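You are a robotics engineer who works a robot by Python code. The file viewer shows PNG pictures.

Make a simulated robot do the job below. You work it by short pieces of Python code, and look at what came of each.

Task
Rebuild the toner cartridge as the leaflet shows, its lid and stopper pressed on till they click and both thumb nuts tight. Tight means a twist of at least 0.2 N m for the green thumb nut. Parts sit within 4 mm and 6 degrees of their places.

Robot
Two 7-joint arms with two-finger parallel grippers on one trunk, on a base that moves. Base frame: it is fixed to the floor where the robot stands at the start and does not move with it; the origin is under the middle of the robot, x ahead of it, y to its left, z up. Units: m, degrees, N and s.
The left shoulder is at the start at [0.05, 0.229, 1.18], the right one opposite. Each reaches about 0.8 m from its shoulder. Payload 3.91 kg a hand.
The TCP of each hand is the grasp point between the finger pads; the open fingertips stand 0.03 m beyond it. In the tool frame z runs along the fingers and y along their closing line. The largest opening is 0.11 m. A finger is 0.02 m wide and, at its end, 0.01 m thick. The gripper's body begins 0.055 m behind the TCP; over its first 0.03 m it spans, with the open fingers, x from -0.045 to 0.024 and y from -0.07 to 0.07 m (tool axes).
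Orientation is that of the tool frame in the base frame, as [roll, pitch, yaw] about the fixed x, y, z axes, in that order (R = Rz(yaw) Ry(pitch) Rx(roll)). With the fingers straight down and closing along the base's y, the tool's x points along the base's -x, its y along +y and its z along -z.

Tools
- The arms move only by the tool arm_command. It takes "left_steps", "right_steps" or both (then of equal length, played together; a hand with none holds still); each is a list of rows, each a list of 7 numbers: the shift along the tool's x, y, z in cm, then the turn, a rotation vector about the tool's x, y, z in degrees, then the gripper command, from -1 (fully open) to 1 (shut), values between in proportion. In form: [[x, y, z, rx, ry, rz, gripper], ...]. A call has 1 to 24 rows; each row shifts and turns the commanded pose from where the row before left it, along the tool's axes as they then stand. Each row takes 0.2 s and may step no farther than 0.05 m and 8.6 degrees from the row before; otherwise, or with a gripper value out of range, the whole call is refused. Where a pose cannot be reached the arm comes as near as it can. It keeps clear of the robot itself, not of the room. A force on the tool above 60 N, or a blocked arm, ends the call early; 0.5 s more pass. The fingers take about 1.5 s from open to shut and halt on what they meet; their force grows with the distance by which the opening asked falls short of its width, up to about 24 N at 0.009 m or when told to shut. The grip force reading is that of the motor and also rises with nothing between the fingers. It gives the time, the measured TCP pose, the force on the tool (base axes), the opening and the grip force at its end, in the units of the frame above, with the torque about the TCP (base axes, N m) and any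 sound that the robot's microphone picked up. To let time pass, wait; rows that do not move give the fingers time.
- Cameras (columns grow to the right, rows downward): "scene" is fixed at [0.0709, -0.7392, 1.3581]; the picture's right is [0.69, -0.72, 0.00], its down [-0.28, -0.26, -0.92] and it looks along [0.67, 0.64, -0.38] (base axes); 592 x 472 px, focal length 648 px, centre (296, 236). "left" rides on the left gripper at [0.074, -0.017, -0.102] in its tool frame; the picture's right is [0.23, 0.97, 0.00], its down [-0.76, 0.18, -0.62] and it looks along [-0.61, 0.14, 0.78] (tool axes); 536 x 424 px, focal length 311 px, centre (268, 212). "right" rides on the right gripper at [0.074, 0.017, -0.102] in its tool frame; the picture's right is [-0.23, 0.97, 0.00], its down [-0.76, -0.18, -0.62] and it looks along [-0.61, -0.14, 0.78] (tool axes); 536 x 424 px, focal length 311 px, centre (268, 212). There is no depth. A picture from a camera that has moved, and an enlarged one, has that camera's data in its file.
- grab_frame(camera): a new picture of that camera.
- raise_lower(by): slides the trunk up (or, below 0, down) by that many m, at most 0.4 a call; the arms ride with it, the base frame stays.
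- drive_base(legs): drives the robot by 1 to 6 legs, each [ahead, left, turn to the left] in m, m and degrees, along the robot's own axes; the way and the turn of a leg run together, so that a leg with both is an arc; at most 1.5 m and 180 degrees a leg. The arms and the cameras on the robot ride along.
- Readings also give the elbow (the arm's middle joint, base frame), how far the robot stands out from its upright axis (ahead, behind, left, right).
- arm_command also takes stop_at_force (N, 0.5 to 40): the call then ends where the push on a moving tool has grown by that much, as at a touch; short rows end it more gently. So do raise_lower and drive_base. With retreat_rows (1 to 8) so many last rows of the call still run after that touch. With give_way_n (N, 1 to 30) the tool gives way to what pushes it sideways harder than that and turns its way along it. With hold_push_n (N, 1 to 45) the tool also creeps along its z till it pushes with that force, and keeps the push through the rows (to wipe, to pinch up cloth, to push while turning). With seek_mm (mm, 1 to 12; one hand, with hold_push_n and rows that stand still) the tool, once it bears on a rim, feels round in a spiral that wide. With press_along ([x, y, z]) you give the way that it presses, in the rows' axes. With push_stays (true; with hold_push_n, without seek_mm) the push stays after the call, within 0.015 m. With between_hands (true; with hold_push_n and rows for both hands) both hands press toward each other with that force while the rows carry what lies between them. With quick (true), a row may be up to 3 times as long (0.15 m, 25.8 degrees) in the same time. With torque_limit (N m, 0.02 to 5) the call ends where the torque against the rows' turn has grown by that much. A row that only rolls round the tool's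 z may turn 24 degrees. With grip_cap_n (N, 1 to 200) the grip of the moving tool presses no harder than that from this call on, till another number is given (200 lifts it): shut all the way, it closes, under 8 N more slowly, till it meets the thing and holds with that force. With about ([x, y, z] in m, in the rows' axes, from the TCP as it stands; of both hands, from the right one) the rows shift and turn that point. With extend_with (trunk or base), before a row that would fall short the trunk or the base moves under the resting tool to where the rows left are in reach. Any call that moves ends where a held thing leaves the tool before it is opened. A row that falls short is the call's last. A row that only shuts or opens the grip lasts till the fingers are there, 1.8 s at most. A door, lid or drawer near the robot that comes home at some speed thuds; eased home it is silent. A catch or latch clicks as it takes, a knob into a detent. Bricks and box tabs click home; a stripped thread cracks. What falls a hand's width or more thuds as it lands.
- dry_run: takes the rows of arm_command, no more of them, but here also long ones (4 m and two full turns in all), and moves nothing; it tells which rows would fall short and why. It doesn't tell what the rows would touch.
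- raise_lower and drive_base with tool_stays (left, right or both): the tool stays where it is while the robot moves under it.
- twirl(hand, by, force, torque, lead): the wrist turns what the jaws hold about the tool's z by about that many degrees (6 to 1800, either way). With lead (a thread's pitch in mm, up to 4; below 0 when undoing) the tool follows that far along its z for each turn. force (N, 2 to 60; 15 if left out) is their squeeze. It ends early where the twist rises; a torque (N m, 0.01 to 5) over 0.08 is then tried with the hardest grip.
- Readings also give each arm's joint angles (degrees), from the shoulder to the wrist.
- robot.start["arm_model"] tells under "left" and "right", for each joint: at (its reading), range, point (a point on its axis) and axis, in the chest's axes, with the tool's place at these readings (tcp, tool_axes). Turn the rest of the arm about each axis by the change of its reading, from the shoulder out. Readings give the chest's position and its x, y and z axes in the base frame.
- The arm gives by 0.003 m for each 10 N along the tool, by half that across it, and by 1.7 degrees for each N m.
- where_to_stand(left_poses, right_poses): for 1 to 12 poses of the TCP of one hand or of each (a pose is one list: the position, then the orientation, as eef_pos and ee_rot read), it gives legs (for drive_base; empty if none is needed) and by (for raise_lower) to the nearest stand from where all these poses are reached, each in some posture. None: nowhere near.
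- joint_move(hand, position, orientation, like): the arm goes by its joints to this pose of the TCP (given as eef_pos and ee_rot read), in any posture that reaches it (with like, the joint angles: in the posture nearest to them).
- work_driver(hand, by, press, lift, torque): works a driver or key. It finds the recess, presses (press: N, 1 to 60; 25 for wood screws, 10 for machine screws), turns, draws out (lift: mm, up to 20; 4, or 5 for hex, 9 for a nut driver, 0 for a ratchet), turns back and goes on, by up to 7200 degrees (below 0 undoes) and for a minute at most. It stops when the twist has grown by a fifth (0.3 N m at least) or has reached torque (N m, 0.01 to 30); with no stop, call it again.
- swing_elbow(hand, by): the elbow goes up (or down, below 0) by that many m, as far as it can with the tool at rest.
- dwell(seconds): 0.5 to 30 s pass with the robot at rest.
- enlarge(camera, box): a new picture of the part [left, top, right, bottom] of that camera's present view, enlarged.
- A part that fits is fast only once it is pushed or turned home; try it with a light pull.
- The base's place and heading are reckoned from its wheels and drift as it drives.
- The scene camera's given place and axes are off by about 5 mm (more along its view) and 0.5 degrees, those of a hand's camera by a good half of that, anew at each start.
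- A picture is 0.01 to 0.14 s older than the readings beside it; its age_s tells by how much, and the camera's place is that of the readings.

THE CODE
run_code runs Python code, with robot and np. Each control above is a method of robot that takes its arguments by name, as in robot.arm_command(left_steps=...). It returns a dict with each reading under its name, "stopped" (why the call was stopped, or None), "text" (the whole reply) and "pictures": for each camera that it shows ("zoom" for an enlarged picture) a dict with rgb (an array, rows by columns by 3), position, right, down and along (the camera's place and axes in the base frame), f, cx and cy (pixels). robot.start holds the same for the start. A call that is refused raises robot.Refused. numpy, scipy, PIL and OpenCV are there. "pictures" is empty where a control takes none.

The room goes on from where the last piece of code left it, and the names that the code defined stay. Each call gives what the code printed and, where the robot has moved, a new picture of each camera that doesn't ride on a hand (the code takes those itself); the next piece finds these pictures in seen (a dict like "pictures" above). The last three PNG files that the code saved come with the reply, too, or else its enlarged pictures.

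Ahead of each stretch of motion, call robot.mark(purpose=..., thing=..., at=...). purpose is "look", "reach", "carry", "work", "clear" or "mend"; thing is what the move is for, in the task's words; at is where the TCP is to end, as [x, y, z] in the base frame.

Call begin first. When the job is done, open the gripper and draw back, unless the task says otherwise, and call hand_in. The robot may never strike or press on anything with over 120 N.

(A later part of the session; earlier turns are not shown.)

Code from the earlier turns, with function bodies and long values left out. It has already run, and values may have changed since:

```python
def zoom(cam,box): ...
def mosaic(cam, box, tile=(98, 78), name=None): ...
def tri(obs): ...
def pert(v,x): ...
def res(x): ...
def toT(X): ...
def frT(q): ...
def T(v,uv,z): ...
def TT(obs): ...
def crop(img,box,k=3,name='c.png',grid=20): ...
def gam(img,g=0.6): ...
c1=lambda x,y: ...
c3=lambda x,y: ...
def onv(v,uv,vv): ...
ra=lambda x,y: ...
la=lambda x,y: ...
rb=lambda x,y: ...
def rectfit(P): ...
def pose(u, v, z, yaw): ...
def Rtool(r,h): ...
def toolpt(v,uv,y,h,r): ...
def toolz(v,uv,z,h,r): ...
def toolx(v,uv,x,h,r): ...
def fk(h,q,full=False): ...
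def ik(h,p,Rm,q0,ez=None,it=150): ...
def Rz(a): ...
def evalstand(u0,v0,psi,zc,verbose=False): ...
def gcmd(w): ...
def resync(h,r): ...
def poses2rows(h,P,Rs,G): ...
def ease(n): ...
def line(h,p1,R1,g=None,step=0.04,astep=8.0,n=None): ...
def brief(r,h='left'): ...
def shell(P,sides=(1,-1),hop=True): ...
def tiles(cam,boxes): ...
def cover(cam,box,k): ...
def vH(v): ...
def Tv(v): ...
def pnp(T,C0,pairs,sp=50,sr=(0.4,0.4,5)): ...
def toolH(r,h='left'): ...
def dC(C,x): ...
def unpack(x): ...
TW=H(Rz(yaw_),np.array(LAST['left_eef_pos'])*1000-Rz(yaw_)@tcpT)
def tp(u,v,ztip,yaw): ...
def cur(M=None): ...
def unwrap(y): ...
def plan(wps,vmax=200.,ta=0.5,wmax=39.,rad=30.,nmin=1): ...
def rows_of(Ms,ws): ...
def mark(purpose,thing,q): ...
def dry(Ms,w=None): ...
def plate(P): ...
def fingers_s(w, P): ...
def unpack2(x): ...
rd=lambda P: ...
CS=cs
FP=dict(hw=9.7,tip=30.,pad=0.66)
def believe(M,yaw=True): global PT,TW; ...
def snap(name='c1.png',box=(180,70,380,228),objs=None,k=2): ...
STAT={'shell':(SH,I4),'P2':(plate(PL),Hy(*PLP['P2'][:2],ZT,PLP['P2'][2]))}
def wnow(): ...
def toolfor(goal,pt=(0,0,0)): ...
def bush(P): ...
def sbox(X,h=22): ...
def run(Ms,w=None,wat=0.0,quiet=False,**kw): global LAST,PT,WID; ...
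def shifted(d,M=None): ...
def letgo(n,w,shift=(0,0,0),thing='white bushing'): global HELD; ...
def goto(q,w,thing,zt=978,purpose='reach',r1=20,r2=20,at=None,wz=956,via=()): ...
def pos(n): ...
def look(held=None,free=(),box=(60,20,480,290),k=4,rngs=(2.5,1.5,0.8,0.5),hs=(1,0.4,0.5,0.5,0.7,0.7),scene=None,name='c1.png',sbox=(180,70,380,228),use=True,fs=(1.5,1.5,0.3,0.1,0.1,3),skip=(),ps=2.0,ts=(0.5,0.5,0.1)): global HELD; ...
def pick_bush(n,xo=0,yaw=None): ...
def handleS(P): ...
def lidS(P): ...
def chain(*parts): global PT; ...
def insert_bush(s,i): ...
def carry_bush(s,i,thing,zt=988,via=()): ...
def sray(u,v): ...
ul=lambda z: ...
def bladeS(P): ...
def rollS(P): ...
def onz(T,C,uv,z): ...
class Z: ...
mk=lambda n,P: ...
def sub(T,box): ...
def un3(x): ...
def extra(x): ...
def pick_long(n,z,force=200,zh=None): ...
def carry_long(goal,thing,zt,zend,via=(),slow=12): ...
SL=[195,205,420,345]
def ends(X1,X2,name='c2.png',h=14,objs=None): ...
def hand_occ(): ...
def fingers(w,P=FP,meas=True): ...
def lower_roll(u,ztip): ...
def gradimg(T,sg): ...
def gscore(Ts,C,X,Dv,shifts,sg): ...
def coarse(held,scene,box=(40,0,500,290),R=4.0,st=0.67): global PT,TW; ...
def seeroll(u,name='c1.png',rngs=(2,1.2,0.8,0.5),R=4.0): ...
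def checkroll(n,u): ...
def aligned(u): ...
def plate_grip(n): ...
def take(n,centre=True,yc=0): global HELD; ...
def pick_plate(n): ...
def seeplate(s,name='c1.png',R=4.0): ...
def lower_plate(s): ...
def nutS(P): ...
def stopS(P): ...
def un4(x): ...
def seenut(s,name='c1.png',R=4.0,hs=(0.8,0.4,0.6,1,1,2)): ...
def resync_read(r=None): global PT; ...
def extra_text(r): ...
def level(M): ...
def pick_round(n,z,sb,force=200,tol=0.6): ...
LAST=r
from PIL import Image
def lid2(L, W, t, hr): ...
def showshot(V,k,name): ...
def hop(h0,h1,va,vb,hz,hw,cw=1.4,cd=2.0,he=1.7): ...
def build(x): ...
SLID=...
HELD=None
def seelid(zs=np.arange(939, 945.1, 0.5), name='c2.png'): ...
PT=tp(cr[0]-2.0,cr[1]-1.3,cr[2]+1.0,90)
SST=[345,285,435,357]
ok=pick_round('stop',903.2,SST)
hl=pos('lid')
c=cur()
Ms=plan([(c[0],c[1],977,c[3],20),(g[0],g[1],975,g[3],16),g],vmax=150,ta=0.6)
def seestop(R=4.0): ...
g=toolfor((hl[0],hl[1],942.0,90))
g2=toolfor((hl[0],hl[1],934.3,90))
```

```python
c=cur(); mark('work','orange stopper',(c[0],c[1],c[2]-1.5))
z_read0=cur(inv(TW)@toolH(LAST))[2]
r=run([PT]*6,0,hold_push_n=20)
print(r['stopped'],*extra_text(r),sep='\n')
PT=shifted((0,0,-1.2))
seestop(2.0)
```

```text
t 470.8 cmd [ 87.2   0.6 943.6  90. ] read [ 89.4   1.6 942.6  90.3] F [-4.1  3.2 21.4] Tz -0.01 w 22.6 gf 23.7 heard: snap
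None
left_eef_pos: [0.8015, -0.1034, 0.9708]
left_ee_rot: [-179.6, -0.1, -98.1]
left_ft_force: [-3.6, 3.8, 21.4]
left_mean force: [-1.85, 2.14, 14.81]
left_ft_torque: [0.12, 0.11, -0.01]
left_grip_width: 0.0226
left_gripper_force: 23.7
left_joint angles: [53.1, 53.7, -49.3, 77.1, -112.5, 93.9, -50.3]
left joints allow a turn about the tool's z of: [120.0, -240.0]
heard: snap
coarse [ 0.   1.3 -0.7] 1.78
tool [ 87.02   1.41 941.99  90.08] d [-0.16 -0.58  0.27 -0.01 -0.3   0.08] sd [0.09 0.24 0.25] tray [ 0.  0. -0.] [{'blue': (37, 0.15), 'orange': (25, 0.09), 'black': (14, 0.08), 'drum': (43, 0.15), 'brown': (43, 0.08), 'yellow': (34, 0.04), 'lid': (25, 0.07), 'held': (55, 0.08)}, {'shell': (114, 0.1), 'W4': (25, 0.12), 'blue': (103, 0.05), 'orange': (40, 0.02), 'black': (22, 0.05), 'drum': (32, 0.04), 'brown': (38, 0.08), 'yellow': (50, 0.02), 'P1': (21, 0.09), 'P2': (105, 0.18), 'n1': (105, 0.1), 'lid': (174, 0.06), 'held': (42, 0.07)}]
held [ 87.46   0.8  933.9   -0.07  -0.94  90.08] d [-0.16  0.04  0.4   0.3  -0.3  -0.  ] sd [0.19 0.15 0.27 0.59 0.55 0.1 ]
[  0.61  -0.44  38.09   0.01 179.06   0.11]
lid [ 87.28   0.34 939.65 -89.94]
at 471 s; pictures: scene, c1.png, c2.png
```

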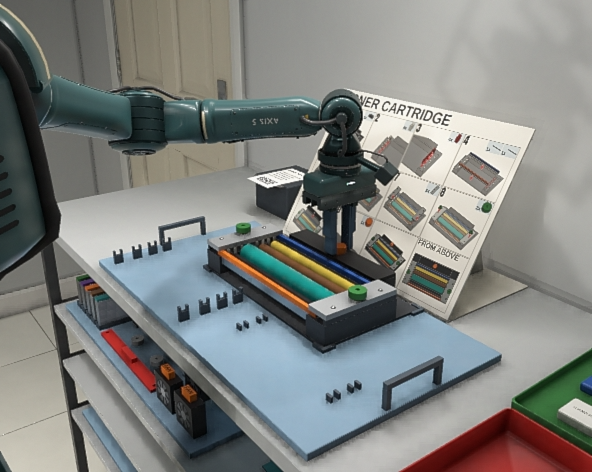

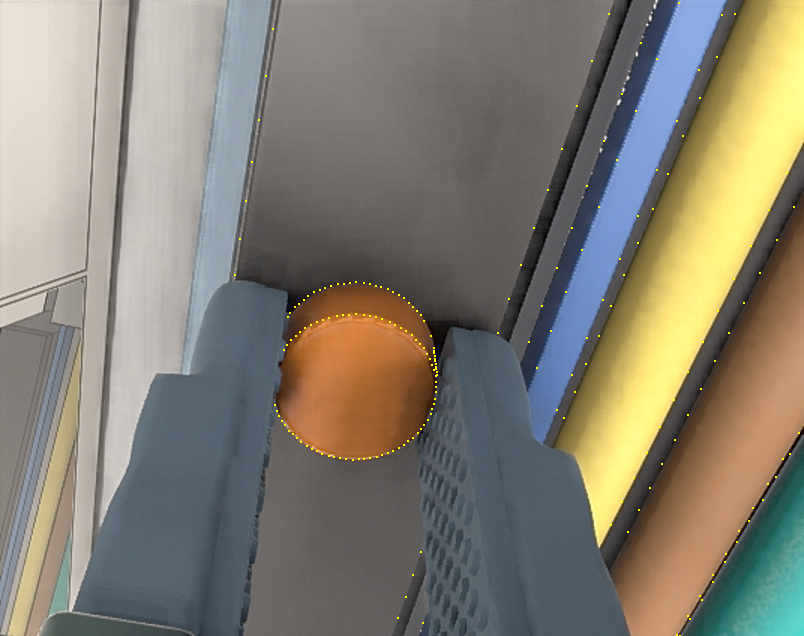

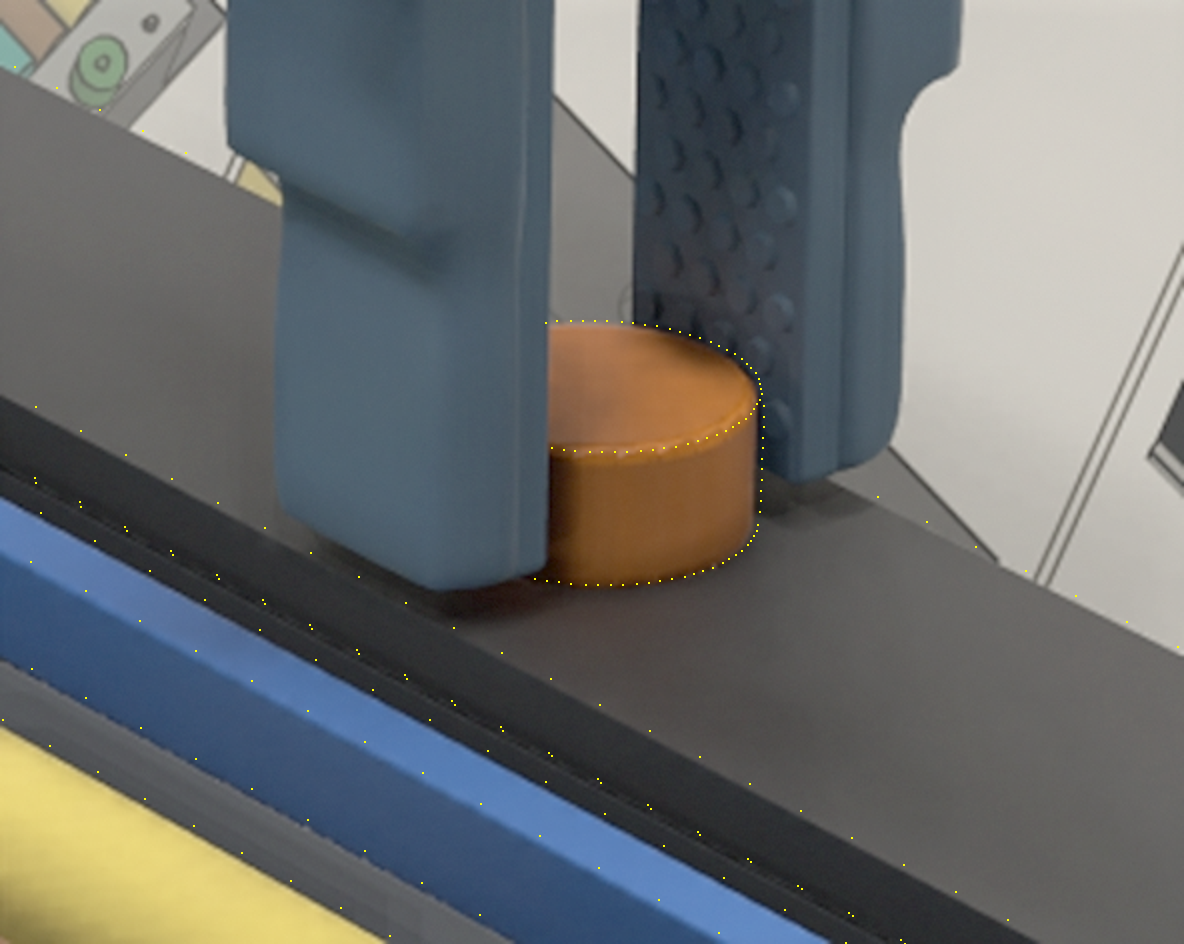

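```python
def up_rows(mm,n,g=1.0): return [[0,0,-mm/10/n,0,0,0,g]]*n
r=robot.arm_command(left_steps=up_rows(10,3)+[[0,0,0,0,0,0,1.0]]*2); LAST=r
F=r['left_mean force'][2]; print(r['t'],r['left_ft_force'],r['left_mean force'],r['left_eef_pos'],r.get('heard'))
d=min(max((F+3.0)*0.58,0),6.0); print(d)
r=robot.arm_command(left_steps=up_rows(d,3)+[[0,0,0,0,0,0,1.0]]*3); LAST=r
print(r['t'],r['left_ft_force'],r['left_mean force'],r['left_eef_pos'],r.get('heard'),r['stopped'])
seestop(2.0)
```

```text
471.9 [1.2, 1.0, 4.0] [1.01, 1.88, 3.29] [0.8016, -0.1035, 0.9708] None
3.6481999999999997
473.2 [-1.7, 1.1, -4.0] [-1.72, 1.27, -4.56] [0.8017, -0.1036, 0.9709] None None
coarse [0.  0.7 0. ] 1.69
tool [ 87.14   1.14 942.24  90.1 ] d [ 0.11 -0.95  0.24  0.06 -0.04  0.02] sd [0.08 0.24 0.24] tray [ 0. -0.  0.] [{'blue': (37, 0.12), 'orange': (25, 0.05), 'black': (15, 0.05), 'drum': (43, 0.13), 'brown': (43, 0.1), 'yellow': (34, 0.02), 'lid': (25, 0.01), 'held': (56, 0.07)}, {'shell': (113, 0.14), 'W4': (24, 0.13), 'blue': (103, 0.04), 'orange': (41, 0.03), 'black': (22, 0.05), 'drum': (32, 0.06), 'brown': (38, 0.09), 'yellow': (50, 0.03), 'P1': (21, 0.08), 'P2': (105, 0.18), 'n1': (105, 0.09), 'lid': (174, 0.06), 'held': (40, 0.07)}]
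held [ 87.41   0.66 933.98  -0.12  -0.8   90.1 ] d [ 0.08  0.19 -0.18 -0.02  0.2  -0.  ] sd [0.18 0.15 0.26 0.6  0.54 0.1 ]
[  0.48  -0.27  38.27   0.01 179.2    0.19]
lid [ 87.28   0.34 939.65 -89.94]
at 473 s; pictures: scene, c1.png, c2.png
```

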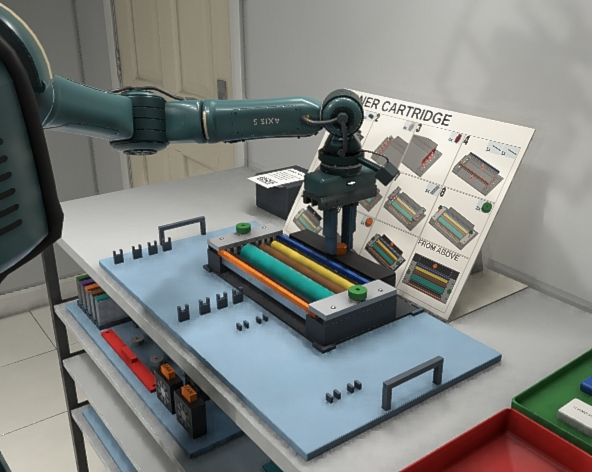

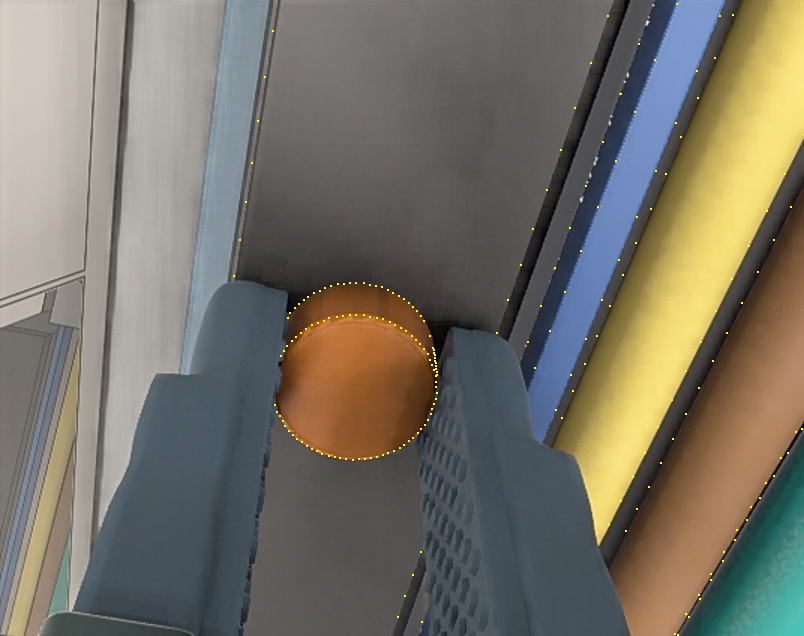

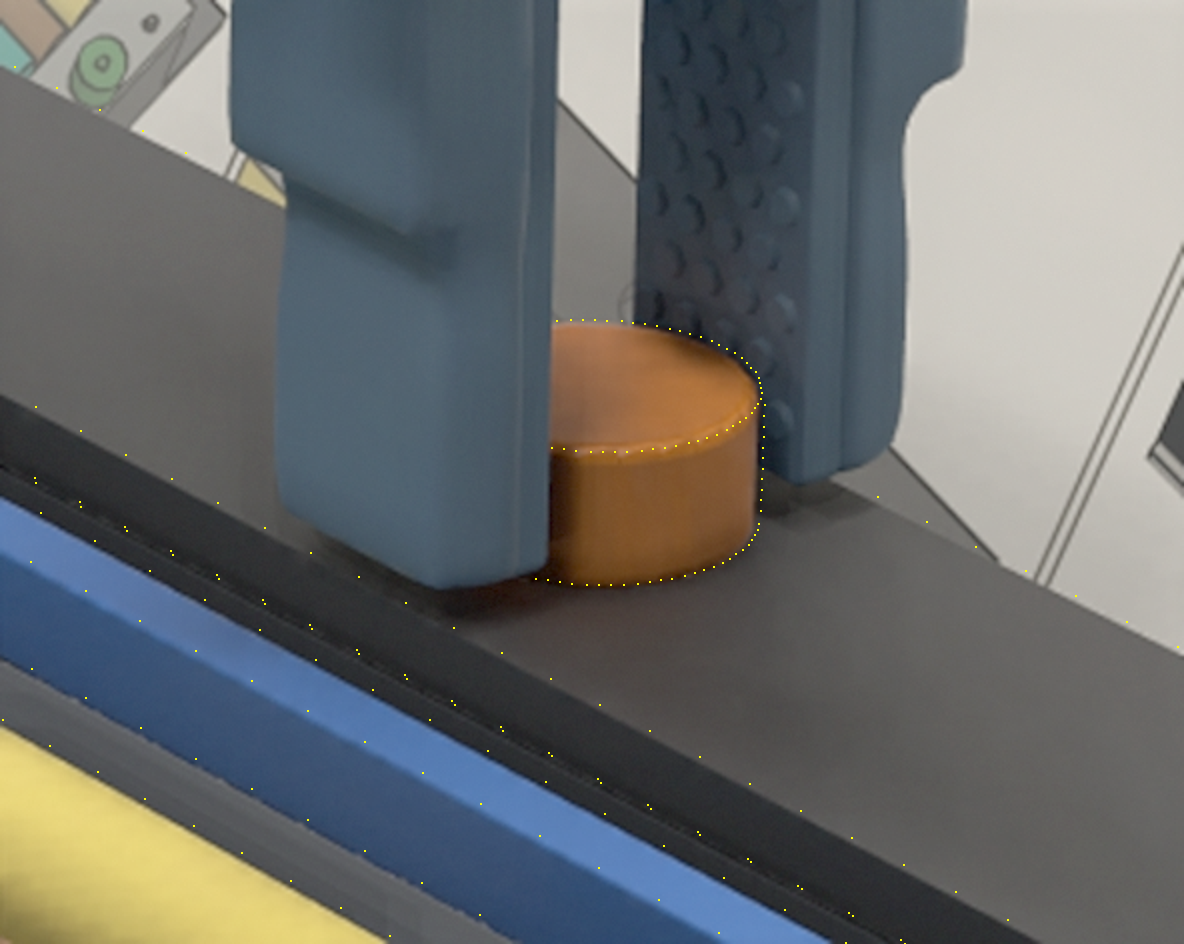

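```python
STAT['stop']=(HELD[0],PT@HELD[1]); HELD=None; c=cur()
mark('clear','orange stopper',(0,10,1060))
Ms=plan([(c[0],c[1],985,90,20),(0,10,1060,90)],vmax=140,ta=0.5)
dry(Ms)
r=run([PT]*2+Ms,[40,40]+[44]*2+[70]*(len(Ms)-2))
print(r.get('heard'))
p=robot.grab_frame(camera='left')['pictures']['left']
Image.fromarray(p['rgb']).resize((1072,848),Image.BICUBIC).save('c1.png')
Image.fromarray(zoom('scene',[195,190,430,377])['rgb']).resize((1184,944),Image.BICUBIC).save('c2.png')
Image.fromarray(zoom('scene',[395,240,475,304])['rgb']).resize((888,708),Image.BICUBIC).save('c3.png')
```

```text
9 every row is in reach
t 476.5 cmd [   0.   10. 1060.   90.] read [   2.6   10.5 1062.8   90. ] F [ 0.2  0.  -0.2] Tz -0.02 w 69.7 gf 0.1
None
at 477 s; pictures: scene, c1.png, c2.png, c3.png
```

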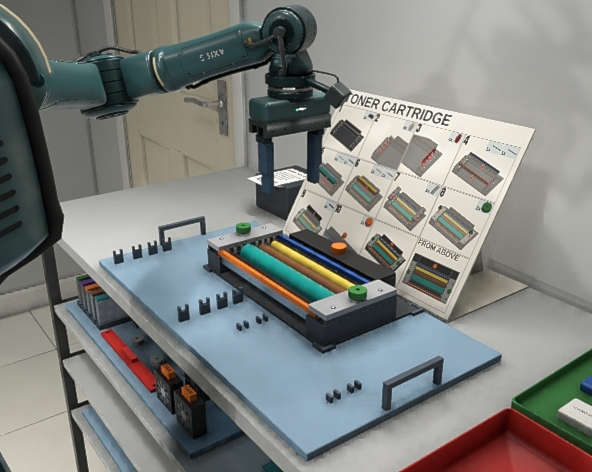

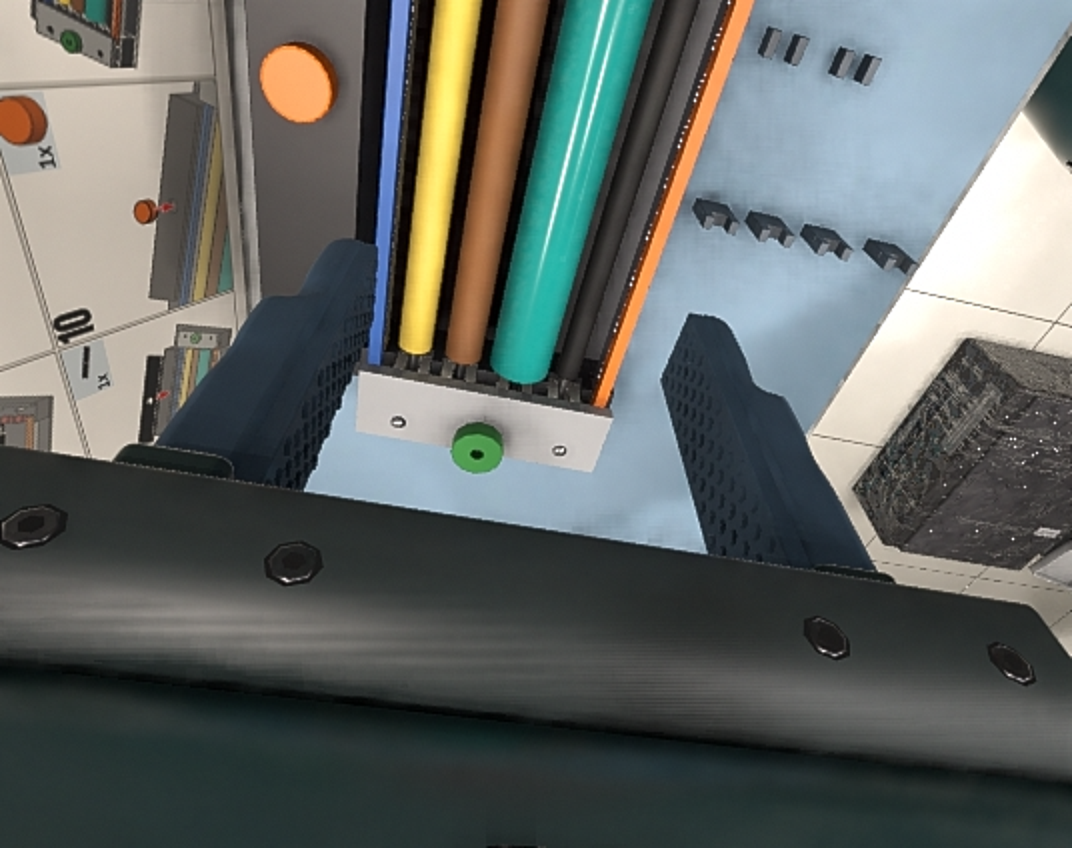

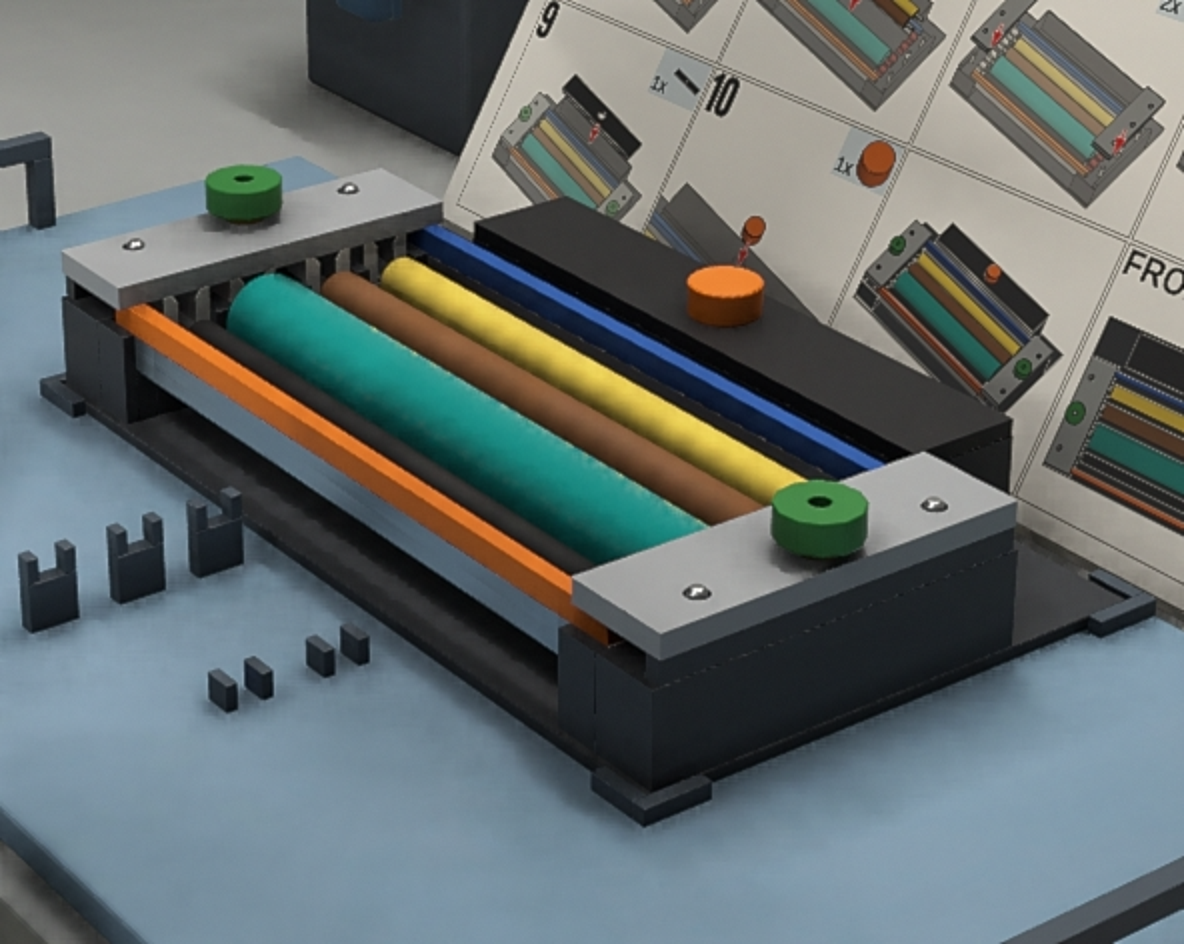

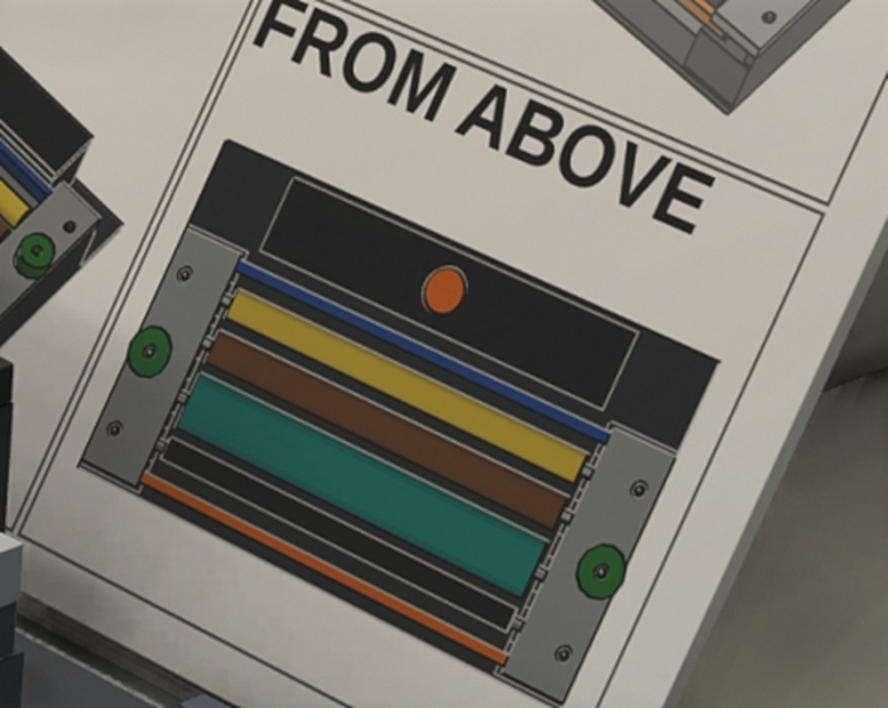

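```python
coarse(None,None,R=4.0)
fr=['lid','stop','n1','n2','P1','P2','blue','orange','black','drum','brown','yellow']
_=look(free=fr,scene=SL,rngs=(1.2,0.8,0.5),box=(40,0,500,290),name=None,fs=(.5,.5,.7,.5,.5,.5),ts=(.3,.3,.05),use=False)
a=robot.start['pictures']['scene']['rgb']; b_=robot.grab_frame(camera='scene')['pictures']['scene']['rgb']
Image.fromarray(np.hstack([a,b_])).save('c1.png')
print(LAST['right_grip_width'],LAST['left_grip_width'],LAST['right_eef_pos'])
```

```text
coarse [2.7 1.4 0.7] 2.0
tool [   2.57   10.01 1061.58   89.84] d [-0.13 -1.35  0.89  0.19 -0.08 -0.16] sd [0.28 0.28 0.21] tray [-0.29  0.45 -0.03] [{'shell': (174, 0.11), 'W4': (35, 0.19), 'W3': (37, 0.27), 'W2': (37, 0.07), 'W1': (24, 0.4), 'po3': (65, 0.16), 'blue': (64, 0.05), 'orange': (82, 0.06), 'black': (78, 0.06), 'drum': (79, 0.03), 'brown': (70, 0.05), 'yellow': (71, 0.04), 'P1': (169, 0.05), 'n2': (104, 0.07), 'lid': (46, 0.03), 'stop': (65, 0.08)}, {'shell': (380, 0.13), 'W4': (23, 0.12), 'W3': (22, 0.1), 'W2': (25, 0.3), 'W1': (10, 0.22), 'po3': (67, 0.07), 'blue': (101, 0.04), 'orange': (114, 0.06), 'black': (48, 0.01), 'drum': (53, 0.01), 'brown': (47, 0.01), 'yellow': (51, 0.01), 'P1': (170, 0.04), 'P2': (176, 0.03), 'n1': (105, 0.04), 'n2': (105, 0.1), 'lid': (159, 0.03), 'stop': (71, 0.1)}]
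blue [ 57.01   0.69 914.97  -0.52  -0.18  90.19]
orange [-55.96  -0.28 915.23  -0.34  -0.13  90.19]
black [-37.88  -0.55 924.87  -0.    -0.15  90.02]
drum [-12.94   0.16 924.97   0.01  -0.17  90.16]
brown [ 16.28  -0.13 924.63  -0.    -0.19  90.51]
yellow [ 38.98  -0.38 924.79  -0.    -0.18  89.94]
P1 [ -0.59 145.14 937.12  -0.64  -0.17 179.81]
P2 [   0.32 -144.95  936.77    0.21    0.23    0.26]
n1 [   0.43 -144.7   945.53    0.07    0.09  -22.73]
n2 [  0.19 145.22 945.92  -0.45  -0.25 139.95]
lid [ 87.58   0.62 939.39  -0.28   0.2  -89.82]
stop [ 87.72   0.97 933.71  -0.39  -1.04  90.1 ]
0.1104 0.0697 [0.1821, -0.5475, 0.8404]
at 477 s; pictures: c1.png
```

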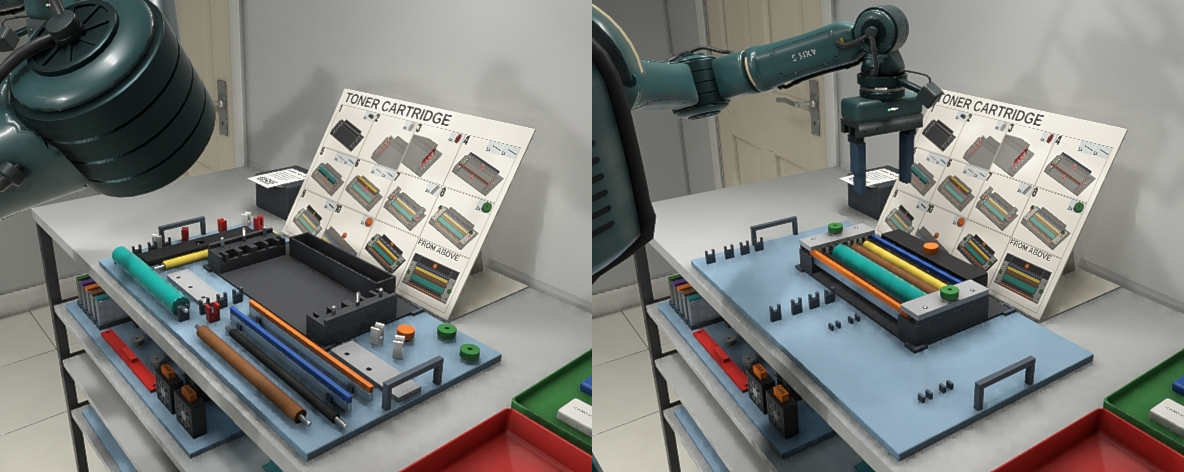

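Request:
hand_in()

```text
Handed in.
```

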